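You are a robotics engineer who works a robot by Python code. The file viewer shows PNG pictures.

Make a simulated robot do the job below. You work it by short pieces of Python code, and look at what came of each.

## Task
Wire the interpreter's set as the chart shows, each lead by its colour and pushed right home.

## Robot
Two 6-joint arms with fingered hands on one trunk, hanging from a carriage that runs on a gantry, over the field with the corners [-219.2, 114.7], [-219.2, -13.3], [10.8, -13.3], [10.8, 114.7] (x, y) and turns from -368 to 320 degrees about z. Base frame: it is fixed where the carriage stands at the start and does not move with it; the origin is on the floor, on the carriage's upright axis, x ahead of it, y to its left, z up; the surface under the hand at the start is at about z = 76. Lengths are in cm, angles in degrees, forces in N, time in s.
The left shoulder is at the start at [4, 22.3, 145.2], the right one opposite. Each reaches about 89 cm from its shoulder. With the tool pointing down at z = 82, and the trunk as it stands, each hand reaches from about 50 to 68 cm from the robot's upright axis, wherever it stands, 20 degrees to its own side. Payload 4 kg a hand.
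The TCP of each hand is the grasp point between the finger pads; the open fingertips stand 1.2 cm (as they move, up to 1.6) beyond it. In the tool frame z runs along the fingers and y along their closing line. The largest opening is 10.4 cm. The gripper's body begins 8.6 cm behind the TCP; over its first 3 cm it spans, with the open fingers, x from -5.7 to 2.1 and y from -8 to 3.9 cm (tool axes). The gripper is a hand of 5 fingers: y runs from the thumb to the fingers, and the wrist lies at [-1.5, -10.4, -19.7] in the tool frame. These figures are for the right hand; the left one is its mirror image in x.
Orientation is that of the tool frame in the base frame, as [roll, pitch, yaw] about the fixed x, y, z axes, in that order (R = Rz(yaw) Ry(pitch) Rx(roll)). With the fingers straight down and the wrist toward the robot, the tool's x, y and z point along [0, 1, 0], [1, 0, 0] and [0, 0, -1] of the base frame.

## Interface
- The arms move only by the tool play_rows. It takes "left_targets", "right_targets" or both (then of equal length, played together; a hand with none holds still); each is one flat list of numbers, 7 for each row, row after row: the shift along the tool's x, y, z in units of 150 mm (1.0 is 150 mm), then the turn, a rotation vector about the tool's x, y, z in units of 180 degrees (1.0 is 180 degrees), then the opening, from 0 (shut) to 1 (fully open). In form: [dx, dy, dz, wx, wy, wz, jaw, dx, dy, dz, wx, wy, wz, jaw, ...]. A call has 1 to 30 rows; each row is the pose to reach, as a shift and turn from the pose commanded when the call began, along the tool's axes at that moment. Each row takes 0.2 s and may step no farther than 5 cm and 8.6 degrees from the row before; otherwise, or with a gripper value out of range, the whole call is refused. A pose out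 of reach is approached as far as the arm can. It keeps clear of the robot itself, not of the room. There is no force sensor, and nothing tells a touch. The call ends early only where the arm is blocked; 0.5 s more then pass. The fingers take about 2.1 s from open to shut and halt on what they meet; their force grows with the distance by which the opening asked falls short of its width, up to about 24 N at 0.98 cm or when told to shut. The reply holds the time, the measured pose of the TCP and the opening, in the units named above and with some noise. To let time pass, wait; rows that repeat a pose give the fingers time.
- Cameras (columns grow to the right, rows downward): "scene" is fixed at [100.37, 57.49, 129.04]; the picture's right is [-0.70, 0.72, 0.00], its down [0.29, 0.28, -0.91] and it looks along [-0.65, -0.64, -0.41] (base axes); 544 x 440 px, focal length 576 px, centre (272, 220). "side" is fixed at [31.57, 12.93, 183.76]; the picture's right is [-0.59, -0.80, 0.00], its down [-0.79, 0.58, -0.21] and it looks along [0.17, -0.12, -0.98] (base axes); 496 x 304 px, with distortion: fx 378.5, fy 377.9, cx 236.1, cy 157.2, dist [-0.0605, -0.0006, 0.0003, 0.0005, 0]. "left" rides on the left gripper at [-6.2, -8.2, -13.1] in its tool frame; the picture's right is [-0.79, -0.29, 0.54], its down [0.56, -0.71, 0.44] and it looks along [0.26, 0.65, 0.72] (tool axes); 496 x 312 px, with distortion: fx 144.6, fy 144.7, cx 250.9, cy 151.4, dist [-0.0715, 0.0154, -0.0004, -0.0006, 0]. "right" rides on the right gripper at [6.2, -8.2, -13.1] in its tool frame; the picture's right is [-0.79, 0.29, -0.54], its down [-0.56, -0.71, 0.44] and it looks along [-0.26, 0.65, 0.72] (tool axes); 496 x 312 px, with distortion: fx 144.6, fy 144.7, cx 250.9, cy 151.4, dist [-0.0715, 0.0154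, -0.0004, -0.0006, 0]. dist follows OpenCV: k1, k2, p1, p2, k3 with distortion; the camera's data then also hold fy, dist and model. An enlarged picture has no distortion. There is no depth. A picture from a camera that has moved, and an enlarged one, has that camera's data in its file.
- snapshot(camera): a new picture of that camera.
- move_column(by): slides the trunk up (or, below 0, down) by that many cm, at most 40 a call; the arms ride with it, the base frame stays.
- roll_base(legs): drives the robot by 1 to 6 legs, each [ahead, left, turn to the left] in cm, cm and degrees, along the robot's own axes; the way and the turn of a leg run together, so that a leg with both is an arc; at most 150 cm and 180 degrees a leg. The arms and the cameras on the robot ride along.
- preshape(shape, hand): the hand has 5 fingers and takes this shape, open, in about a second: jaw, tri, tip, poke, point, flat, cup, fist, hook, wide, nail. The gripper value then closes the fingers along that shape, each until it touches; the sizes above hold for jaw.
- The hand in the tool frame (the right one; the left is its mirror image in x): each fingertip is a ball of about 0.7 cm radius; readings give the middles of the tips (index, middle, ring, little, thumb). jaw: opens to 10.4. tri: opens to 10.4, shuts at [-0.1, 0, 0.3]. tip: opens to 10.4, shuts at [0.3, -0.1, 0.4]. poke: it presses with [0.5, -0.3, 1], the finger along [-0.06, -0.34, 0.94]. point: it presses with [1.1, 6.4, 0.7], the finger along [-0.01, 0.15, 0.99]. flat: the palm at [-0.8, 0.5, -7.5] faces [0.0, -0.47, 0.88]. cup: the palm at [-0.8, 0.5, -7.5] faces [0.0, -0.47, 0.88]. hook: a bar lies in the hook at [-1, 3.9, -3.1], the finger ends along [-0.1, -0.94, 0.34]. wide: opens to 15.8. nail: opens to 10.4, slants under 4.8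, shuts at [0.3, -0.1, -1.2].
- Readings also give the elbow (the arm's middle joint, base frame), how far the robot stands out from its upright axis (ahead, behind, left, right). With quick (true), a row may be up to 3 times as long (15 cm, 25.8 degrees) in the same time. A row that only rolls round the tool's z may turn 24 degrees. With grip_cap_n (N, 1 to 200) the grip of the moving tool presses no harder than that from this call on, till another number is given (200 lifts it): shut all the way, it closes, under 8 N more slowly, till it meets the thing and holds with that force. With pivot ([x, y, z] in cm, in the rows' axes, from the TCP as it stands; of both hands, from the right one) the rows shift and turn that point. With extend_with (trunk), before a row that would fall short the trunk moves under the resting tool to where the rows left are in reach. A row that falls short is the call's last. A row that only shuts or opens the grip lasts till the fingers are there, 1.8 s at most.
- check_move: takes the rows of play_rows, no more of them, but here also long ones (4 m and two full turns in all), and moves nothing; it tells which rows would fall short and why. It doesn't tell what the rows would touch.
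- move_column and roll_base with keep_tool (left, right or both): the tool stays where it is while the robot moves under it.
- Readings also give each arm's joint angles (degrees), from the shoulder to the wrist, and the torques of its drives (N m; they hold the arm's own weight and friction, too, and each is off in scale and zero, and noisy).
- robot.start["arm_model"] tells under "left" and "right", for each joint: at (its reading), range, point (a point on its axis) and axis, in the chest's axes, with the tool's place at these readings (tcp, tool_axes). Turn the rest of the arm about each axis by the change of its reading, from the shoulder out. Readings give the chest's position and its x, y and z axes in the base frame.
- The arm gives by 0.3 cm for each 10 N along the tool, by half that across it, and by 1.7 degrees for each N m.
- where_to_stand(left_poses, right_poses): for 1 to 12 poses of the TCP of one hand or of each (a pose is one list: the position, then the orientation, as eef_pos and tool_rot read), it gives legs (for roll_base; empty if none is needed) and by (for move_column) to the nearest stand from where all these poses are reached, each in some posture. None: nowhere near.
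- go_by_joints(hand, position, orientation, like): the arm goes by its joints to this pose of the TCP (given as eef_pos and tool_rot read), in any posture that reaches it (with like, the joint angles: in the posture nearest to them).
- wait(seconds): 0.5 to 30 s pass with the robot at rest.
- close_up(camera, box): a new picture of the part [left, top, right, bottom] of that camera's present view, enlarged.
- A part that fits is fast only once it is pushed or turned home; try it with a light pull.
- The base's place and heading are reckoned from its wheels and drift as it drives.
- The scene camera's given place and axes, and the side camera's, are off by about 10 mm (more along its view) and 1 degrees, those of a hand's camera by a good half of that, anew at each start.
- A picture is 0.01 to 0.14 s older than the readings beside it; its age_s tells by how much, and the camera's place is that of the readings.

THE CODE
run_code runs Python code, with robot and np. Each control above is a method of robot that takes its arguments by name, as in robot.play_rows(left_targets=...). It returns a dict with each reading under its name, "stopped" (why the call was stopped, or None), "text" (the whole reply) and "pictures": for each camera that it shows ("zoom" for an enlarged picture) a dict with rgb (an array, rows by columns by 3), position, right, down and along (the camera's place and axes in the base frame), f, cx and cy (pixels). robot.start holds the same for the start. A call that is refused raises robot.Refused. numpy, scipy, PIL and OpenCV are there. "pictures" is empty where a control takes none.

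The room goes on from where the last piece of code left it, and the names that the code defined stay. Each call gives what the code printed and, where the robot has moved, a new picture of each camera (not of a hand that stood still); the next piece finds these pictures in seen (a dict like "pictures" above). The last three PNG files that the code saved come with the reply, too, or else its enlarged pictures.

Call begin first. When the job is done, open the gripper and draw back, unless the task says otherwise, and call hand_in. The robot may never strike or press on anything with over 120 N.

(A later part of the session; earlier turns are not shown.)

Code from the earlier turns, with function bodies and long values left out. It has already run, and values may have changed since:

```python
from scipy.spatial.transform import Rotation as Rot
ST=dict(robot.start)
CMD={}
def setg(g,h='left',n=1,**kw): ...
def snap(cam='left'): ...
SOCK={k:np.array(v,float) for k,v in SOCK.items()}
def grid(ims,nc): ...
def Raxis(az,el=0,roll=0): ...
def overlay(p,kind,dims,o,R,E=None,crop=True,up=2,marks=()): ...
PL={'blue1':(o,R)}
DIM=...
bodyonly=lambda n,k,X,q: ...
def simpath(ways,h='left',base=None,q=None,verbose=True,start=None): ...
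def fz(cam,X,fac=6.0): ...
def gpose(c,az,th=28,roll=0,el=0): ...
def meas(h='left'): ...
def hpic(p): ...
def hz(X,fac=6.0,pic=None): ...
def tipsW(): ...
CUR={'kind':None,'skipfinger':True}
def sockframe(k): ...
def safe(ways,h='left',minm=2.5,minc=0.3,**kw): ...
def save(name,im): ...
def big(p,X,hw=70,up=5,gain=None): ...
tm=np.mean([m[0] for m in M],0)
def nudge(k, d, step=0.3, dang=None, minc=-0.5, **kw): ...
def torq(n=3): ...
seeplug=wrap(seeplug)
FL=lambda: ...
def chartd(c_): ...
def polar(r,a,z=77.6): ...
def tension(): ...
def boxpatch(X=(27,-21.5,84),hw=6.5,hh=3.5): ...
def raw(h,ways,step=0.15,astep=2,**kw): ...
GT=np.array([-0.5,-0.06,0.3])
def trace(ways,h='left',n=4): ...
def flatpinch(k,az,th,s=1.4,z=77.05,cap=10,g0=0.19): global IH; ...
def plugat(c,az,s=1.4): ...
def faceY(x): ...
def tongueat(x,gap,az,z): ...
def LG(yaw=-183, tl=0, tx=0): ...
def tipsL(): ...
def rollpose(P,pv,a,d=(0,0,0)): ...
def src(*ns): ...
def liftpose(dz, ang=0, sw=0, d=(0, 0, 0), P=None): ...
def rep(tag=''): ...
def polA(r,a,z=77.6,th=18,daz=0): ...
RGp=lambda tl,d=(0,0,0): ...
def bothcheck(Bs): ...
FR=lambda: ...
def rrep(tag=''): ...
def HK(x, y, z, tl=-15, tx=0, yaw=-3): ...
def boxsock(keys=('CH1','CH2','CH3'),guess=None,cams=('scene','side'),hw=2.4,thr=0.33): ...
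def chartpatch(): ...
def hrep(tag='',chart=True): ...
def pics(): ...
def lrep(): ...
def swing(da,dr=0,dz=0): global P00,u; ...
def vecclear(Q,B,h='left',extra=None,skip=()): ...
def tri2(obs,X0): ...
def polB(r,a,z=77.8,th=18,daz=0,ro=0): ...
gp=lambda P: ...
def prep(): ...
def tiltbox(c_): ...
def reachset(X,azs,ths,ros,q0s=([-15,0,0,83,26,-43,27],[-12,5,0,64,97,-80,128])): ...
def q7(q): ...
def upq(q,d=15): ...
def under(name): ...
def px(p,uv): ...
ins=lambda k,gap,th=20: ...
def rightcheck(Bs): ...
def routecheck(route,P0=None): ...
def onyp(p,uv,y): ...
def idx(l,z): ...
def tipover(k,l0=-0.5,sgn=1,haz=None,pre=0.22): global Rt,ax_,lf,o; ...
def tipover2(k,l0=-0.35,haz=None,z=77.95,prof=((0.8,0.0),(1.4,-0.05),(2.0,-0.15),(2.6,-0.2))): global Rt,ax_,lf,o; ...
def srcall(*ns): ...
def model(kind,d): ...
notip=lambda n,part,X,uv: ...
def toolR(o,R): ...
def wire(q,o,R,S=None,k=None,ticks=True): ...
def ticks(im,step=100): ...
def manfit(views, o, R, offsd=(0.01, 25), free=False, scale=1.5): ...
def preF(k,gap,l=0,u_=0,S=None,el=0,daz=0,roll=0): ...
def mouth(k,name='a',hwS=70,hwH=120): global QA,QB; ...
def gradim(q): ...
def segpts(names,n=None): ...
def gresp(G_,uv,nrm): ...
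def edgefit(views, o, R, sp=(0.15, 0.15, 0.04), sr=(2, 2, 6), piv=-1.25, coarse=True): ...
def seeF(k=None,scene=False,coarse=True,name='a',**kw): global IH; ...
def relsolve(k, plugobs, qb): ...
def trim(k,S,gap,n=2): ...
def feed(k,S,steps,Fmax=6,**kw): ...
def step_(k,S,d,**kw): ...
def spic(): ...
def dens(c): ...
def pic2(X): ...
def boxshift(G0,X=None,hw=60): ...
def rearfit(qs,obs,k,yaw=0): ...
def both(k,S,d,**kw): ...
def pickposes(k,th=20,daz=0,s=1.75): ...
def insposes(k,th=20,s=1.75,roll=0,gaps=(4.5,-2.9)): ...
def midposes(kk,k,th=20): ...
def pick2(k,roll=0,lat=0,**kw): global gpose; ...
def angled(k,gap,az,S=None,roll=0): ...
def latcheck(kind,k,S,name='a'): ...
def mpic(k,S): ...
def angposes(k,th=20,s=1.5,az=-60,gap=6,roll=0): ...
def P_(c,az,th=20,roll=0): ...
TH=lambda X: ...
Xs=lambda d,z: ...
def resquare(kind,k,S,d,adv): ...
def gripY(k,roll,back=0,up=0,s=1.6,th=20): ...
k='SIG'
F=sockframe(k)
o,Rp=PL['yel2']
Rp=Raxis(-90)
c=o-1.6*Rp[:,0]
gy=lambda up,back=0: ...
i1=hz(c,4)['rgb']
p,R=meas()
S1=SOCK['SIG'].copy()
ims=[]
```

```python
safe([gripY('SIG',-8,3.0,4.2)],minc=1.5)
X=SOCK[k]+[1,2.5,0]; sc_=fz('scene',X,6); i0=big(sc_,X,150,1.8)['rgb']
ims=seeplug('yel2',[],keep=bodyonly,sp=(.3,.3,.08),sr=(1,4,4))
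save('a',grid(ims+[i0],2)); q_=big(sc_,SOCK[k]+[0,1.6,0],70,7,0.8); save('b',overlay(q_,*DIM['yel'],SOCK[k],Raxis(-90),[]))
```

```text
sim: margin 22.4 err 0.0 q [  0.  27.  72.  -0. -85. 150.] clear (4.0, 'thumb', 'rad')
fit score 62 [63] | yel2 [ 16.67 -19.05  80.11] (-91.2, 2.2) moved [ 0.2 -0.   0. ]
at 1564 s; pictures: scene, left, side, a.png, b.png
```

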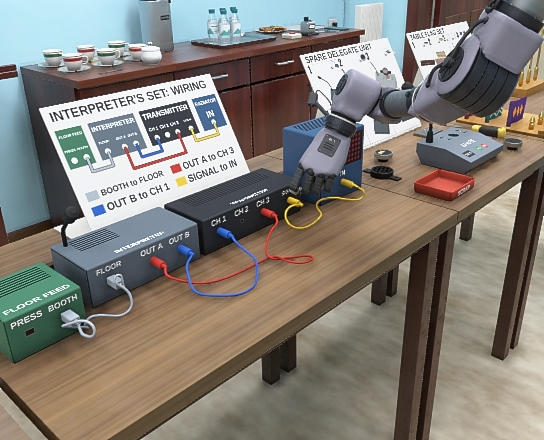

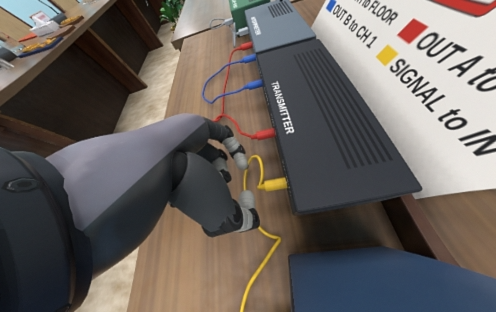

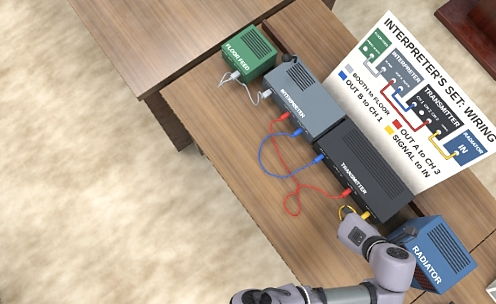

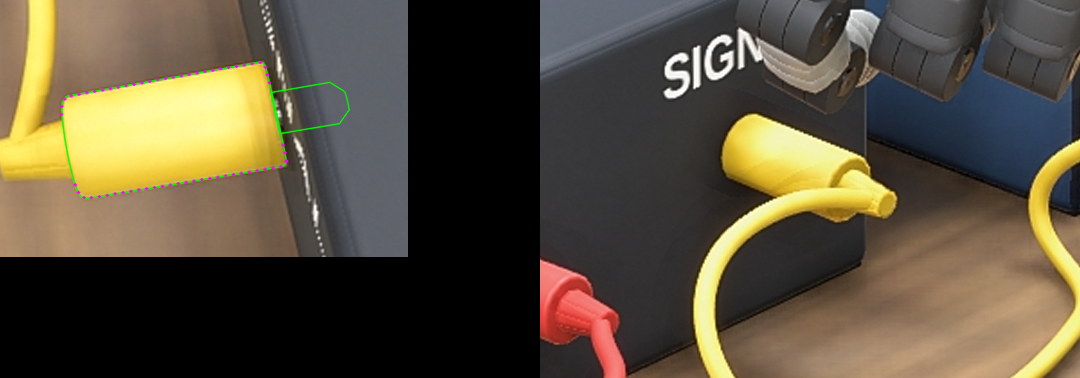

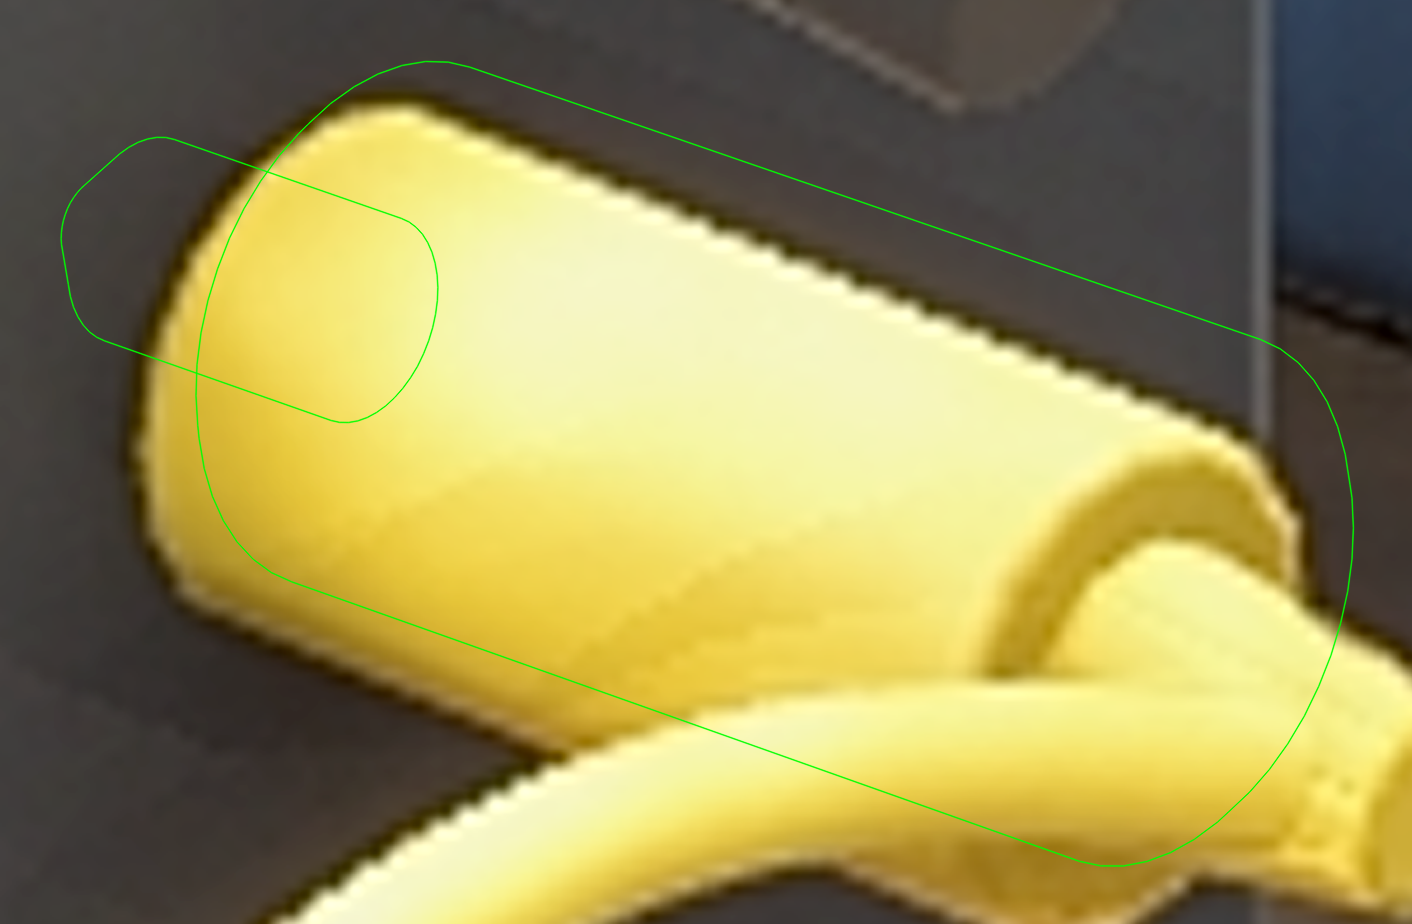

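```python
o=PL['yel2'][0]; c=np.array([16.62,o[1]+1.65,80.12])
for th_ in (26,29,32):
    P_2=gpose(c,-90,th_,-8); print(th_,(P_2[0]+P_2[1]@tm)[1]+19.11); simpath([gpose(c+[0,0.5,3],-90,th_,-8),P_2])
gy=lambda up,back=0:gpose(c+[0,back,up],-90,30,-8)
safe([gy(3.2,0.6),gy(1.6,0.2)],step=0.7,astep=4,minc=0.1); safe([gy(0.0)],step=0.4,minc=0.05); snap(); print(tipsW(),meas()[0]-CMD['left'][0])
def gp_(): return big(hz(SOCK[k]+[0,1,0]),SOCK[k]+[0.15,1.0,0],140,2.14,0.75)['rgb']
save('a',grid([gp_(),hz(c,4)['rgb'],big(fz('scene',c,6),c,150,1.8)['rgb']],2))
```

```text
26 0.023807786116393004
sim: margin 18.5 err 0.0 q [  7.  24.  54.  -8. -69. 153.] clear (0.8, 'thumb', 'trans')
29 0.751237202203864
sim: margin 15.2 err 0.0 q [  6.  24.  55. -10. -68. 157.] clear (1.0, 'thumb', 'trans')
32 1.4812953520897842
sim: margin 11.8 err 0.0 q [  5.  23.  55. -13. -66. 160.] clear (1.1, 'thumb', 'trans')
sim: margin 14.6 err 0.0 q [  3.  25.  61.  -9. -71. 157.] clear (1.4, 'thumb', 'trans')
sim: margin 14.1 err 0.0 q [  5.  24.  55. -11. -67. 158.] clear (1.0, 'thumb', 'trans')
[[ 18.76 -17.39  79.76]
 [ 14.8  -17.69  80.42]] [ 0.14 -0.06 -0.04]
at 1567 s; pictures: scene, left, side, a.png
```

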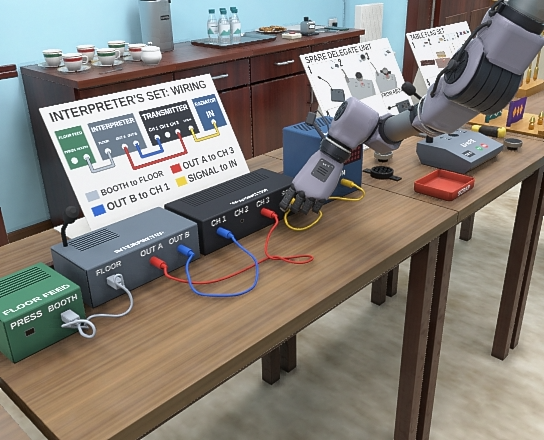

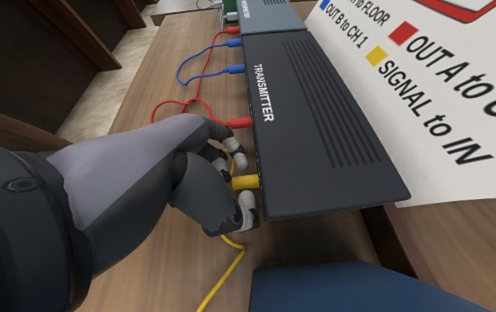

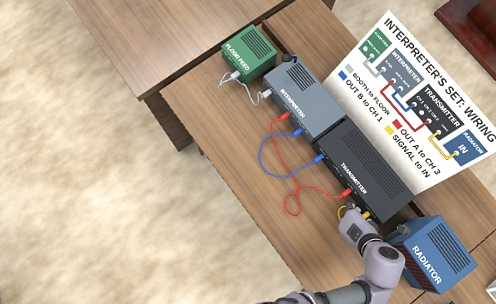

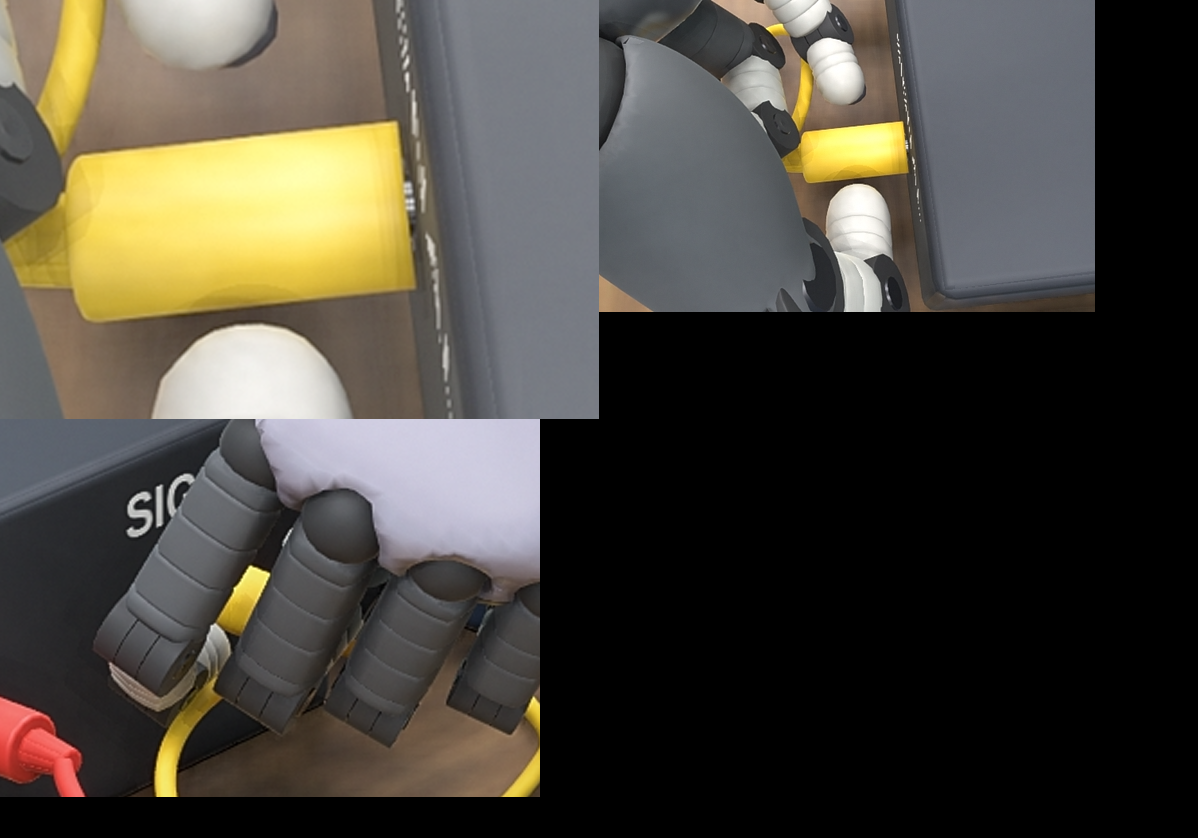

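```python
nudge(k,[0,-0.12,0.05],step=0.2); snap(); ims=[gp_()]
for cap in (4,10,20):
    setg(0.0,n=3,grip_cap_n=cap); snap(); print(cap,ST['left_fingertips'][0],ST['left_fingertips'][4],np.round(meas()[0]-CMD['left'][0],2)); ims.append(gp_())
save('a',grid(ims,2))
```

```text
sim: margin 14.1 err 0.0 q [  5.  23.  55. -11. -67. 158.] clear (1.0, 'thumb', 'trans')
4 [-0.71, 0.89, -1.2] [-0.14, -1.54, -1.27] [ 0.16 -0.1  -0.  ]
10 [-0.71, 0.83, -1.23] [-0.07, -1.41, -1.3] [ 0.16 -0.14  0.01]
20 [-0.71, 0.83, -1.23] [-0.01, -1.36, -1.29] [ 0.14 -0.15 -0.11]
at 1571 s; pictures: scene, left, side, a.png
```

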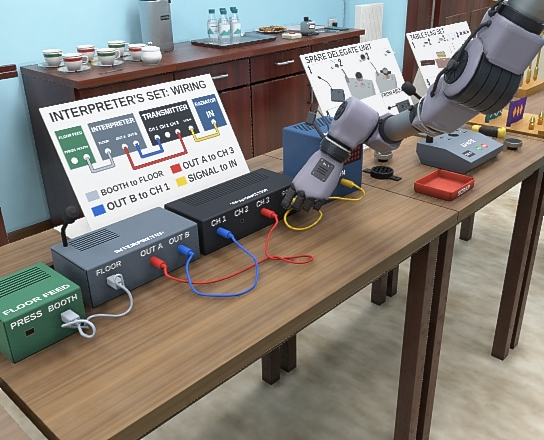

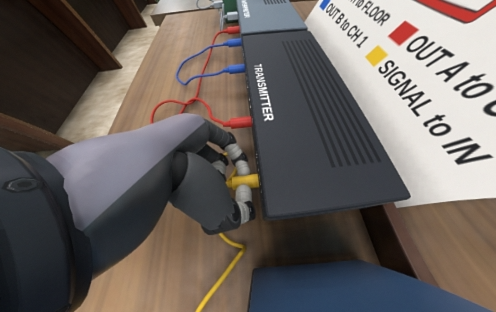

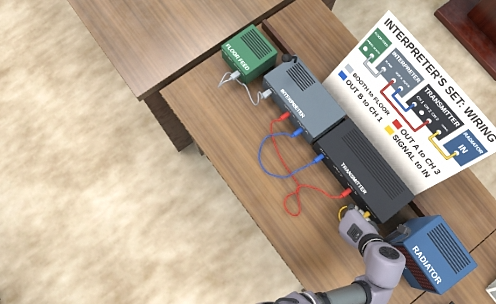

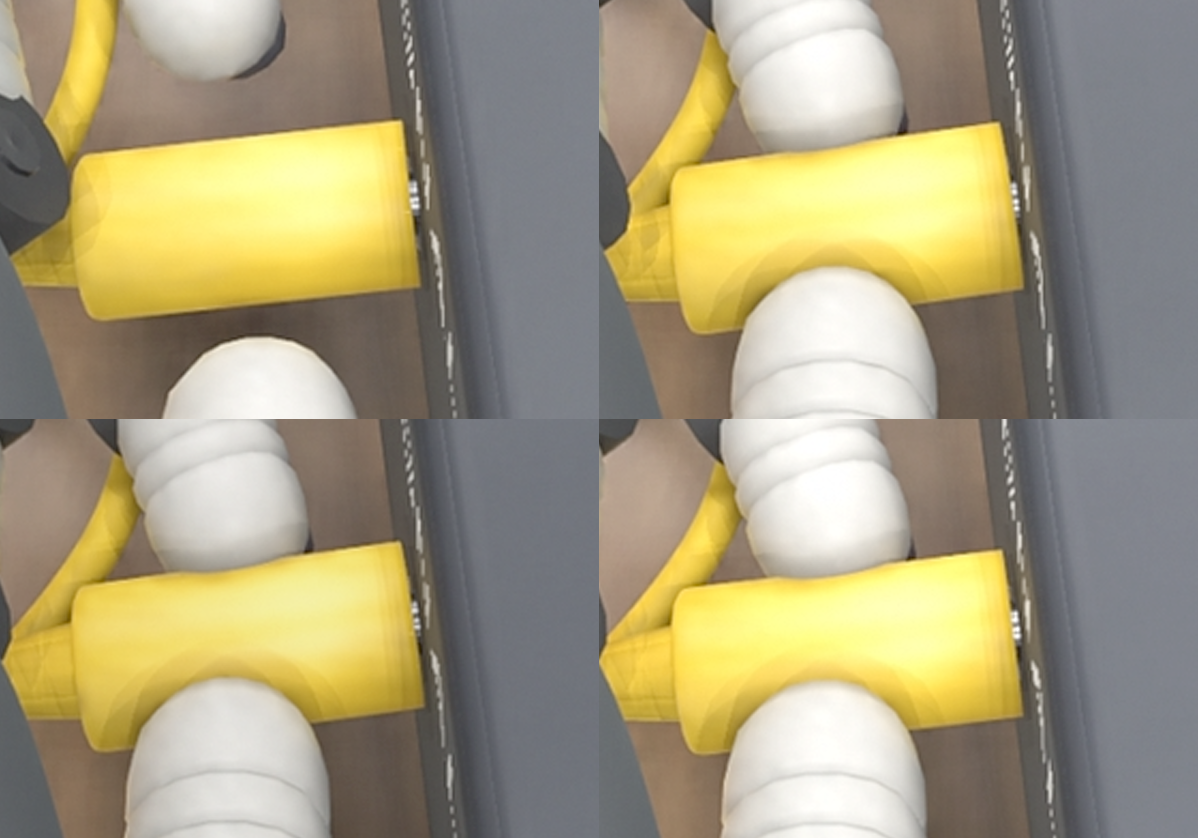

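```python
def mpic(k,S): ims.append(big(hz(SOCK[k]+[0,1,0]),SOCK[k]+[0.15,0.9,0],130,1.73,0.75)['rgb'])
p,R=meas(); IH=(R.T@(PL['yel2'][0]-p),R.T@Raxis(-90)); T0=torq(2); ims=[]
for j in range(6):
    f=step_(k,S1,[0.15,-0.02,0.035],grip_cap_n=30)
    if f[0]>19: break
save('a',grid(ims,3))
```

```text
[0.15, -0.02, 0.035] tip [ 0.9   0.26 -0.06] lag [ 0.    0.17 -0.12] F [ 3.3  0.8 -0.5] [-0.7, 0.78, -1.11] [0.09, -1.34, -1.35]
[0.15, -0.02, 0.035] tip [0.76 0.24 0.01] lag [-0.29  0.17 -0.08] F [ 3.4 -1.6  0.3] [-0.7, 0.78, -1.11] [0.04, -1.2, -1.27]
[0.15, -0.02, 0.035] tip [ 0.78  0.26 -0.  ] lag [-0.42  0.21 -0.13] F [ 8.2  0.2 -2.3] [-0.7, 0.78, -1.11] [0.2, -1.22, -1.32]
[0.15, -0.02, 0.035] tip [1.06 0.31 0.04] lag [-0.28  0.28 -0.12] F [7.1 0.  0.8] [-0.7, 0.78, -1.11] [0.2, -1.22, -1.32]
[0.15, -0.02, 0.035] tip [ 0.97  0.25 -0.05] lag [-0.53  0.24 -0.25] F [10.   0.8 -1. ] [-0.7, 0.78, -1.11] [0.21, -1.2, -1.42]
[0.15, -0.02, 0.035] tip [ 1.02  0.24 -0.06] lag [-0.63  0.25 -0.29] F [11.9 -2.1 -1.8] [-0.71, 0.77, -1.2] [0.21, -1.2, -1.42]
at 1575 s; pictures: scene, side, a.png
```

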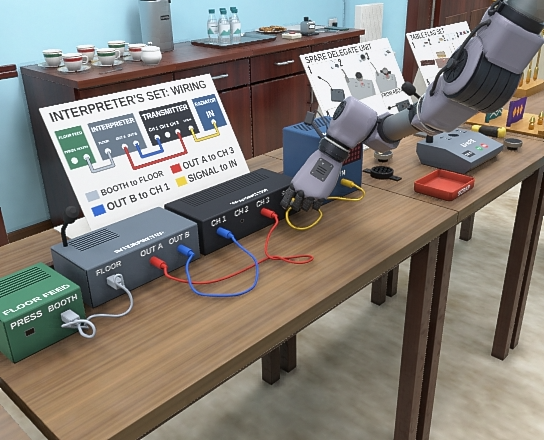

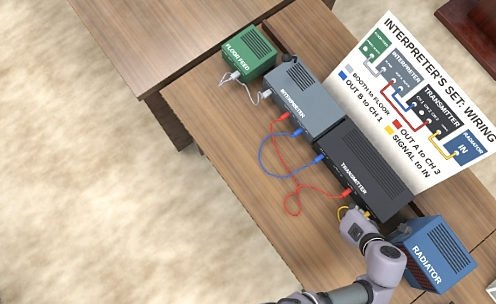

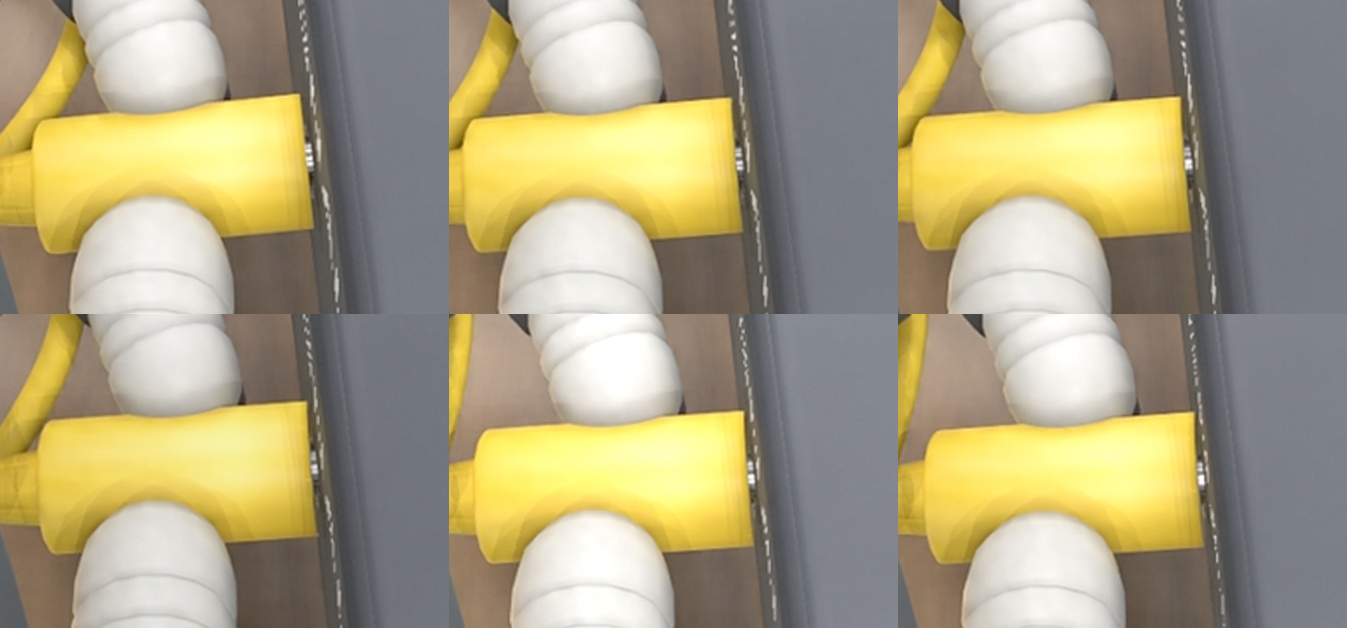

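```python
ims=[]
for dd in ([0,-0.08,0],[0,-0.08,0],[0.08,-0.05,0],[0,0,0.08],[0,0,0.08],[0,0,-0.24]):
    f=step_(k,S1,dd)
save('a',grid(ims,3))
```

```text
[0, -0.08, 0] tip [ 1.01  0.25 -0.06] lag [-0.64  0.34 -0.29] F [11.3 -0.4 -1.3] [-0.71, 0.77, -1.2] [0.21, -1.2, -1.42]
[0, -0.08, 0] tip [ 1.01  0.22 -0.05] lag [-0.64  0.39 -0.28] F [14.5 -2.5 -3.7] [-0.7, 0.93, -1.14] [0.21, -1.2, -1.42]
[0.08, -0.05, 0] tip [ 1.01  0.22 -0.04] lag [-0.72  0.44 -0.27] F [13.5 -2.2 -2.2] [-0.7, 0.93, -1.14] [0.21, -1.2, -1.42]
[0, 0, 0.08] tip [ 1.01  0.22 -0.04] lag [-0.72  0.44 -0.35] F [12.2 -1.8  0.1] [-0.7, 0.93, -1.14] [0.21, -1.2, -1.42]
[0, 0, 0.08] tip [ 1.03  0.21 -0.07] lag [-0.71  0.42 -0.45] F [14.5 -1.1 -0.9] [-0.65, 0.89, -1.12] [0.21, -1.2, -1.42]
[0, 0, -0.24] tip [ 1.05  0.21 -0.09] lag [-0.68  0.42 -0.23] F [17.1 -1.9 -6.5] [-0.72, 1.0, -1.25] [0.21, -1.2, -1.42]
at 1577 s; pictures: scene, side, a.png
```

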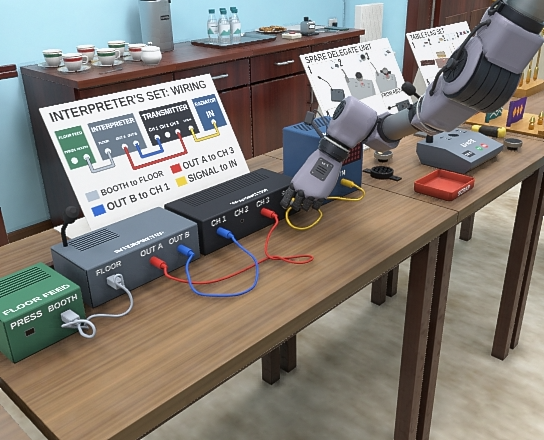

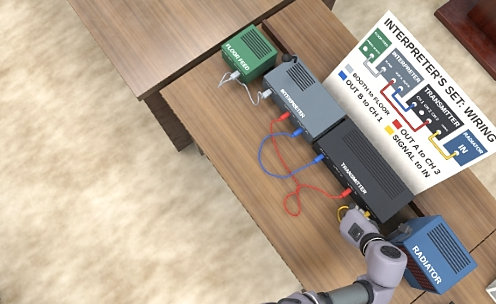

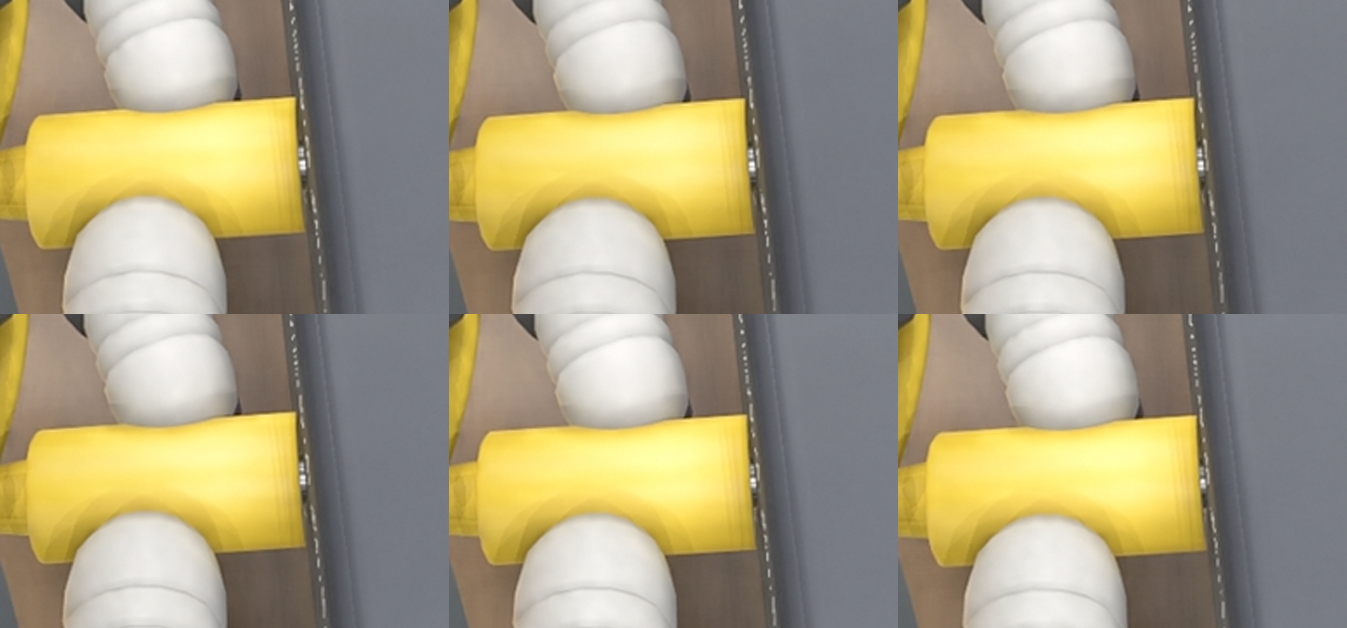

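```python
def mpic(k,S): ims.append(big(hz(SOCK[k]+[0,1,0]),SOCK[k]+[0.15,0.5,0],85,2.64,0.75)['rgb'])
ims=[]
for dd in ([0.0,-0.08,0.08],[0.12,-0.05,0.04],[0.12,-0.05,0.04],[0.12,-0.03,0.03],[0.1,0,0.03],[0,0,0.1]):
    f=step_(k,S1,dd)
    if f[0]>25: break
save('a',grid(ims,3))
```

```text
[0.0, -0.08, 0.08] tip [ 1.04  0.2  -0.09] lag [-0.69  0.49 -0.31] F [14.1 -2.3 -4. ] [-0.72, 1.0, -1.25] [0.21, -1.2, -1.42]
[0.12, -0.05, 0.04] tip [1.04 0.28 0.05] lag [-0.81  0.63 -0.21] F [14.9 -4.1 -1.6] [-0.72, 1.0, -1.25] [0.21, -1.2, -1.42]
[0.12, -0.05, 0.04] tip [1.06 0.27 0.03] lag [-0.91  0.67 -0.27] F [17.1 -4.3 -3.5] [-0.72, 1.0, -1.25] [0.37, -1.18, -1.39]
[0.12, -0.03, 0.03] tip [ 1.06  0.17 -0.04] lag [-1.03  0.59 -0.37] F [22.1 -1.8 -6.8] [-0.72, 1.0, -1.25] [0.37, -1.18, -1.39]
[0.1, 0, 0.03] tip [ 1.08  0.16 -0.04] lag [-1.11  0.58 -0.4 ] F [18.4 -3.6 -1.6] [-0.72, 1.0, -1.25] [0.32, -1.1, -1.46]
[0, 0, 0.1] tip [ 1.1   0.14 -0.01] lag [-1.1   0.57 -0.47] F [19.  -4.2 -0.2] [-0.75, 0.85, -1.07] [0.32, -1.1, -1.46]
at 1580 s; pictures: scene, side, a.png
```

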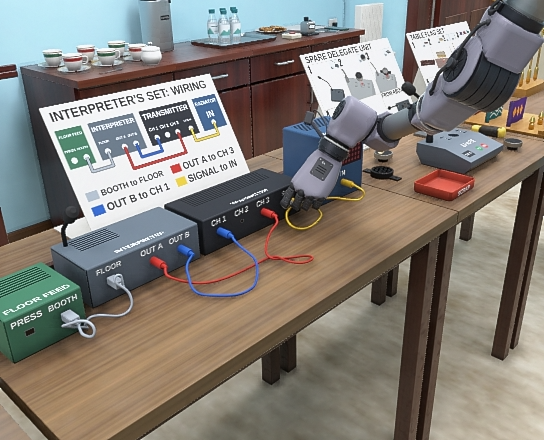

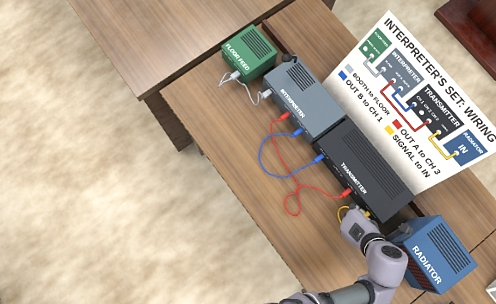

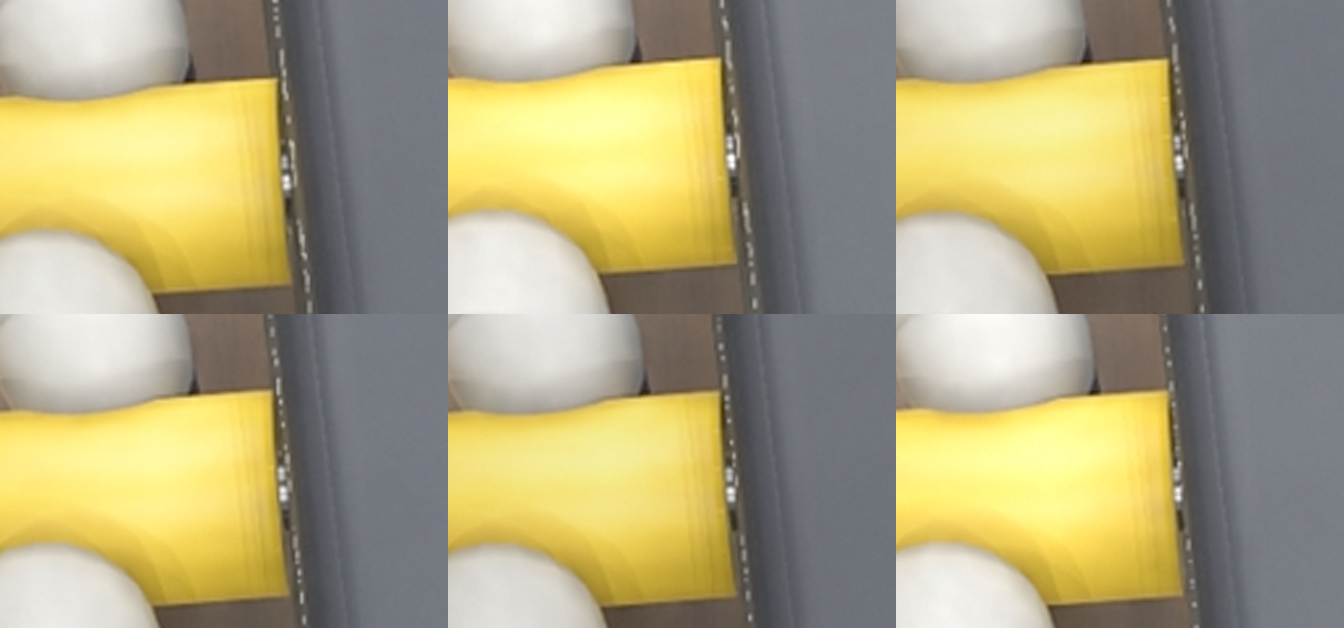

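```python
ims=[]
for dd in ([-0.3,0.12,-0.1],[-0.3,0.12,-0.1],[-0.3,0.12,-0.1],[-0.25,0.1,-0.08]):
    f=step_(k,S1,dd)
save('a',grid(ims,2)); X=SOCK[k]+[0,1,0]; save('b',big(hz(X),X,160,3,0.8)['rgb']); save('c',big(fz('scene',X,6),X,100,4,0.8)['rgb'])
```

```text
[-0.3, 0.12, -0.1] tip [1.2  0.21 0.1 ] lag [-0.69  0.51 -0.26] F [15.3 -2.5 -2.6] [-0.75, 0.85, -1.07] [0.32, -1.1, -1.46]
[-0.3, 0.12, -0.1] tip [1.15 0.22 0.08] lag [-0.44  0.41 -0.19] F [ 7.2 -3.5  1.4] [-0.75, 0.85, -1.07] [0.32, -1.1, -1.46]
[-0.3, 0.12, -0.1] tip [1.04 0.2  0.08] lag [-0.25  0.28 -0.09] F [ 8.  -1.1 -3.4] [-0.75, 0.85, -1.07] [0.25, -1.14, -1.39]
[-0.25, 0.1, -0.08] tip [1.01 0.21 0.07] lag [-0.02  0.18 -0.03] F [ 1.8 -1.5 -0.4] [-0.75, 0.85, -1.07] [0.11, -1.22, -1.37]
at 1584 s; pictures: scene, side, a.png, b.png, c.png
```

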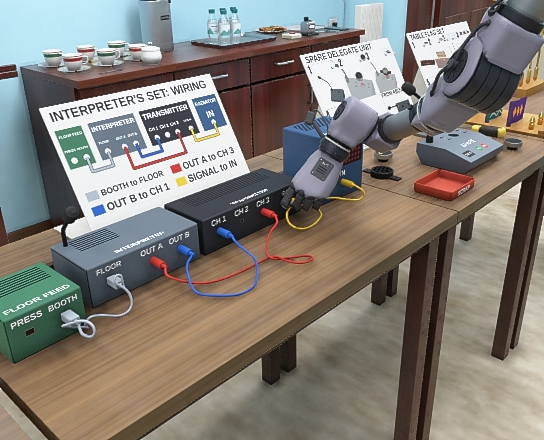

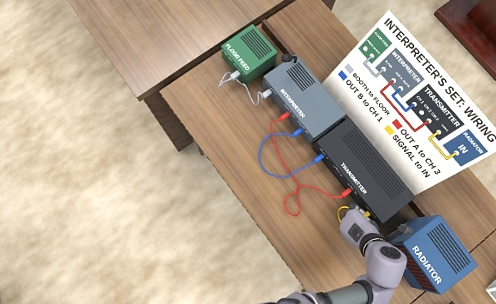

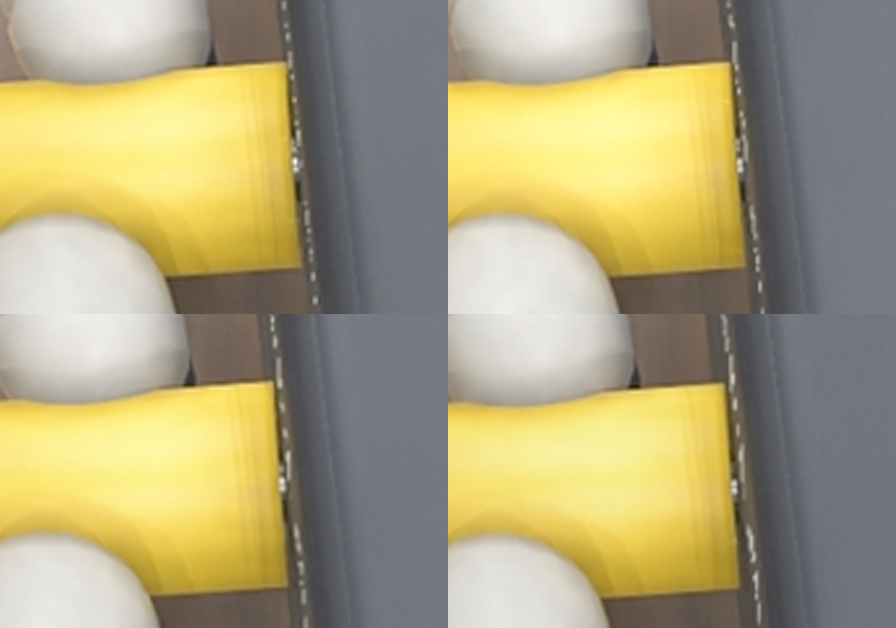

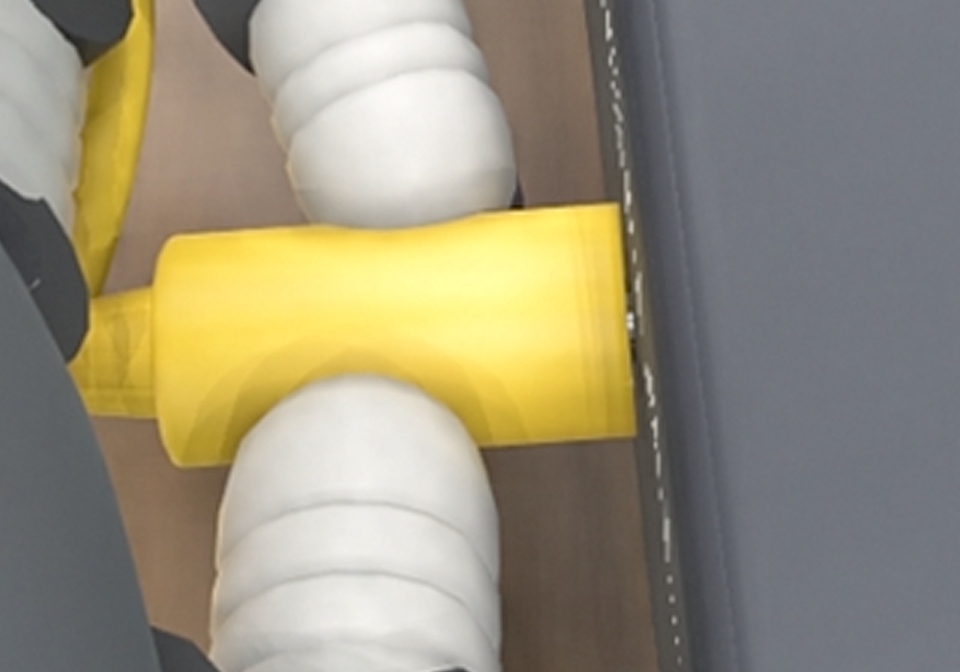

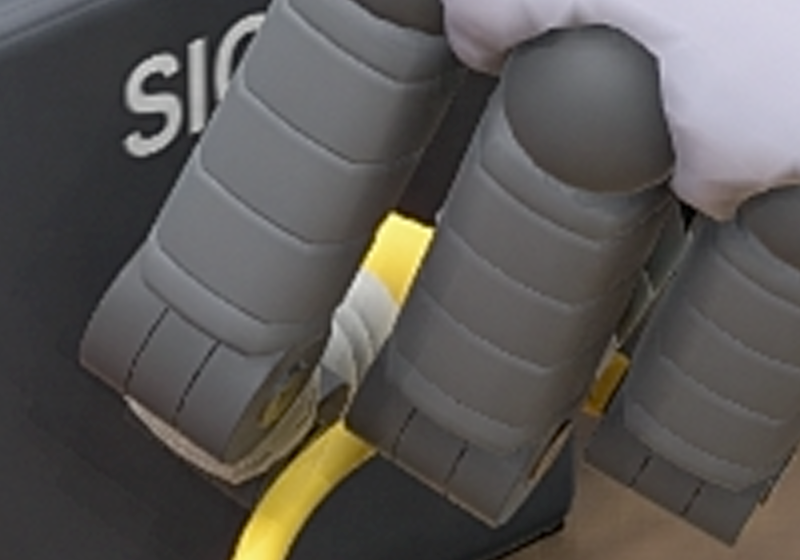

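```python
def turn_(k,d,dang,**kw):
    F=sockframe(k); p,R=CMD['left']; D=Rot.from_rotvec(F@np.radians(dang)).as_matrix(); o=p+R@IH[0]
    raw('left',[(o+D@(p-o)+F@np.array(d,float),D@R)],step=0.12,astep=0.8,**kw); mpic(k,None); f=F.T@FL()
    print(d,dang,'lag',np.round(F.T@(meas()[0]-CMD['left'][0]),2),'F',np.round(f,1),ST['left_fingertips'][0],ST['left_fingertips'][4],'q7',ST['left_joint angles'][6]); return f
ims=[]
turn_(k,[0.2,0,0],[0,0,1.5]); turn_(k,[0.2,0,0.03],[0,0,1.5]); turn_(k,[0.15,0,0.03],[0,0,1.5]); turn_(k,[0.15,0,0.03],[0,0,0]); turn_(k,[0.1,0,0.08],[0,-1.5,0]); turn_(k,[0.1,0,0.05],[0,1.5,0])
save('a',grid(ims,3))
```

```text
[0.2, 0, 0] [0, 0, 1.5] lag [-0.05  0.26 -0.07] F [ 4.2 -0.1  1.4] [-0.75, 0.85, -1.07] [0.11, -1.22, -1.37] q7 158.6
[0.2, 0, 0.03] [0, 0, 1.5] lag [-0.36  0.29 -0.14] F [7.5 0.1 0.8] [-0.75, 0.85, -1.07] [0.31, -1.15, -1.38] q7 159.8
[0.15, 0, 0.03] [0, 0, 1.5] lag [-0.6   0.1  -0.17] F [10.1 -0.7 -0.9] [-0.67, 0.98, -1.2] [0.29, -1.07, -1.43] q7 160.5
[0.15, 0, 0.03] [0, 0, 0] lag [-0.74  0.09 -0.21] F [11.7 -0.3 -1.2] [-0.67, 0.98, -1.2] [0.29, -1.07, -1.43] q7 160.4
[0.1, 0, 0.08] [0, -1.5, 0] lag [-0.68  0.42 -0.2 ] F [13.6 -0.2 -3.1] [-0.67, 0.98, -1.2] [0.29, -1.07, -1.43] q7 162.0
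[0.1, 0, 0.05] [0, 1.5, 0] lag [-0.76  0.26 -0.38] F [16.2  0.5 -1.9] [-0.67, 0.98, -1.2] [0.28, -1.06, -1.4] q7 160.8
at 1587 s; pictures: scene, left, side, a.png
```

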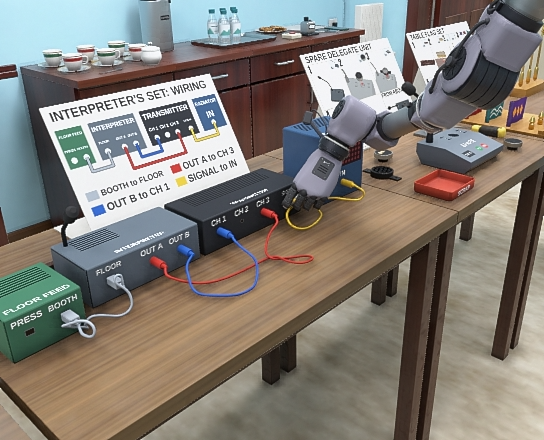

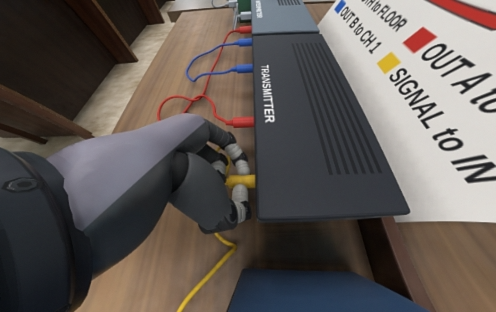

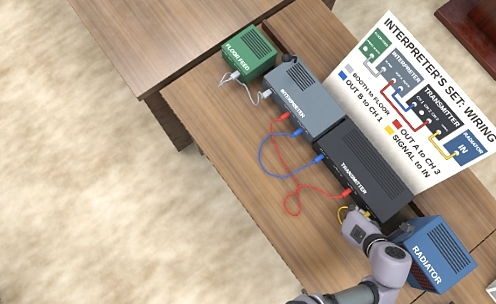

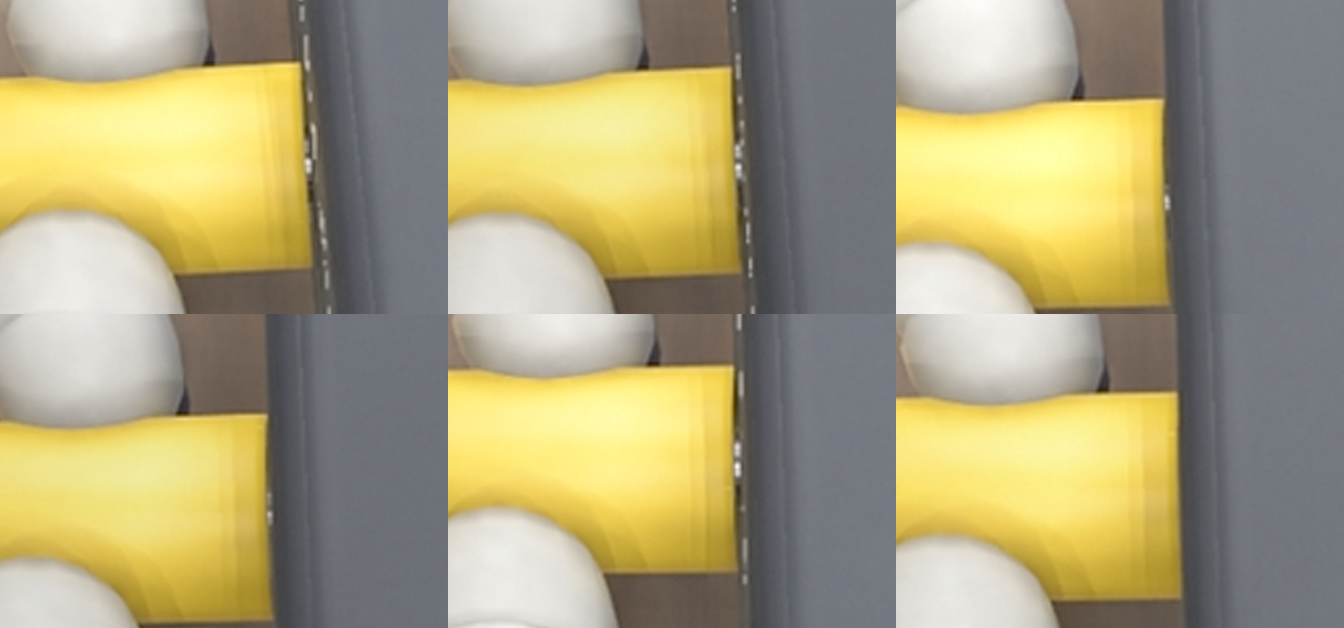

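```python
def lean_(deg):
    p,R=CMD['left']; D=Rot.from_rotvec(sockframe(k)@np.radians([0,deg,0])).as_matrix(); o=p+R@GT
    raw('left',[(o+D@(p-o),D@R)],step=0.12,astep=0.8)
ims=[]; turn_(k,[-0.3,0,0],[0,0,0]); lean_(-1.8); ims=[]
for j in range(4): turn_(k,[0,0,0.1],[0,0,0])
turn_(k,[0.15,0,0.03],[0,0,0]); turn_(k,[0.15,0,0.03],[0,0,0])
save('a',grid(ims,3))
```

```text
[-0.3, 0, 0] [0, 0, 0] lag [-0.53  0.25 -0.28] F [10.4  0.   1.8] [-0.67, 0.98, -1.2] [0.28, -1.06, -1.4] q7 160.9
[0, 0, 0.1] [0, 0, 0] lag [-0.62  0.27 -0.28] F [9.8 0.3 2.9] [-0.7, 0.92, -1.13] [0.28, -1.06, -1.4] q7 162.5
[0, 0, 0.1] [0, 0, 0] lag [-0.61  0.27 -0.37] F [11.8 -0.4  0.9] [-0.7, 0.92, -1.13] [0.28, -1.06, -1.4] q7 162.4
[0, 0, 0.1] [0, 0, 0] lag [-0.55  0.23 -0.48] F [9.2 0.1 6.5] [-0.7, 0.92, -1.13] [0.28, -1.06, -1.4] q7 162.4
[0, 0, 0.1] [0, 0, 0] lag [-0.58  0.23 -0.54] F [10.1  0.6  4.3] [-0.7, 0.92, -1.13] [0.36, -1.16, -1.5] q7 162.4
[0.15, 0, 0.03] [0, 0, 0] lag [-0.72  0.22 -0.57] F [13.7  1.8  2.6] [-0.7, 0.92, -1.13] [0.36, -1.16, -1.5] q7 162.3
[0.15, 0, 0.03] [0, 0, 0] lag [-0.81  0.36 -0.56] F [12.3  1.1  6.9] [-0.7, 0.92, -1.13] [0.37, -1.1, -1.34] q7 162.2
at 1592 s; pictures: scene, side, a.png
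```

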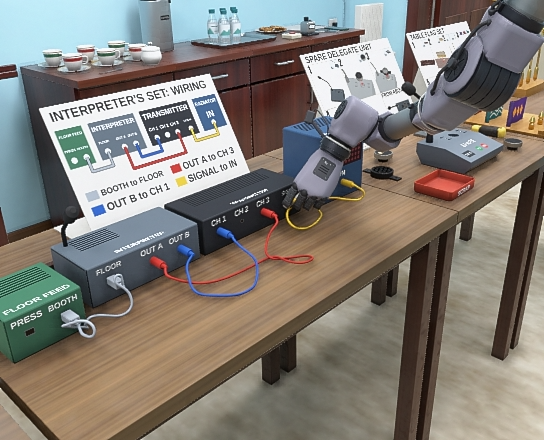

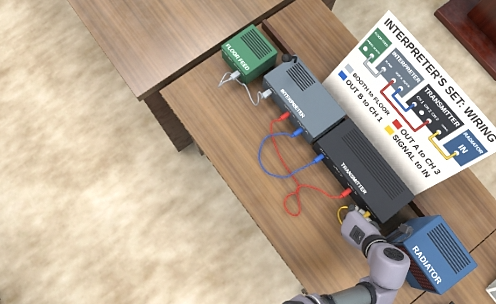

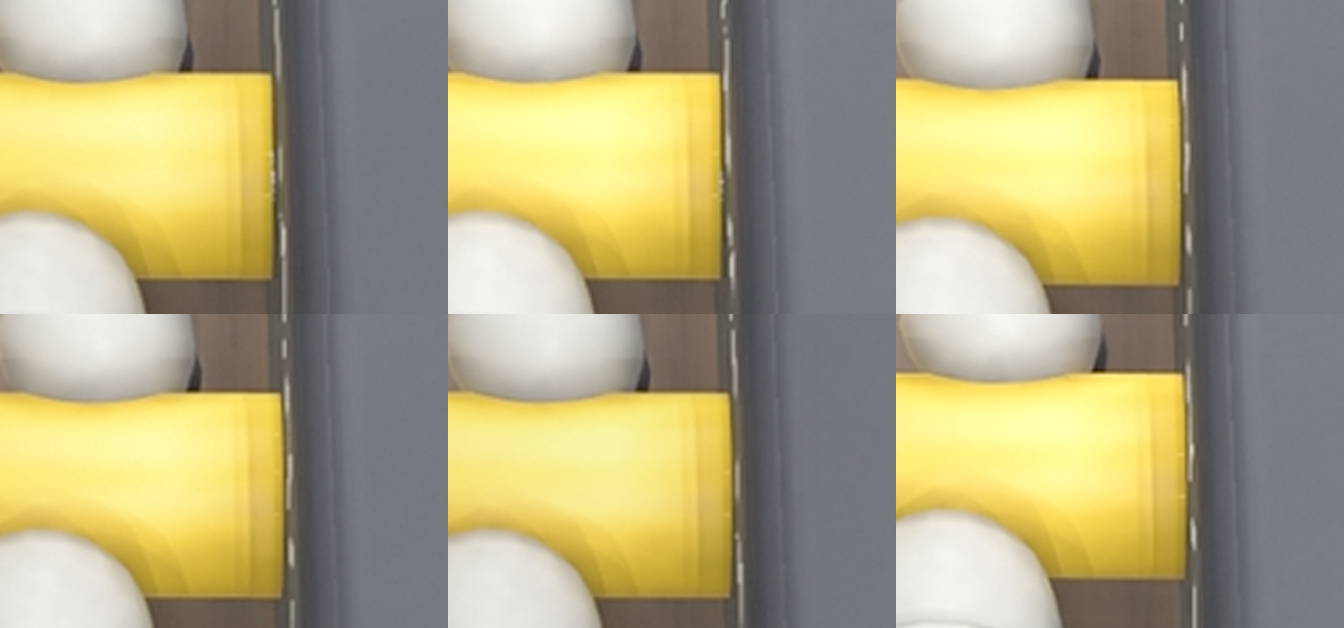

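```python
ims=[]
turn_(k,[-0.2,0,-0.15],[0,0,0]); turn_(k,[-0.2,0.02,-0.15],[0,0,0]); turn_(k,[-0.15,0.02,-0.1],[0,0,0])
setg(0.0,n=2,grip_cap_n=8); snap(); mpic(k,None)
setg(0.25,n=2,grip_cap_n=200); snap(); mpic(k,None); print(tipsW(),meas()[0]-CMD['left'][0])
save('a',grid(ims,3))
```

```text
[-0.2, 0, -0.15] [0, 0, 0] lag [-0.59  0.26 -0.35] F [12.5  0.6  2.1] [-0.7, 0.92, -1.13] [0.37, -1.1, -1.34] q7 162.3
[-0.2, 0.02, -0.15] [0, 0, 0] lag [-0.41  0.31 -0.22] F [11.1 -0.6 -0.7] [-0.7, 0.92, -1.13] [0.37, -1.1, -1.34] q7 162.5
[-0.15, 0.02, -0.1] [0, 0, 0] lag [-0.25  0.29 -0.14] F [ 5.  -1.3  3. ] [-0.7, 0.92, -1.13] [0.37, -1.1, -1.34] q7 162.6
[[ 18.48 -17.82  80.22]
 [ 14.55 -18.22  80.96]] [0.16 0.04 0.01]
at 1596 s; pictures: scene, left, side, a.png
```

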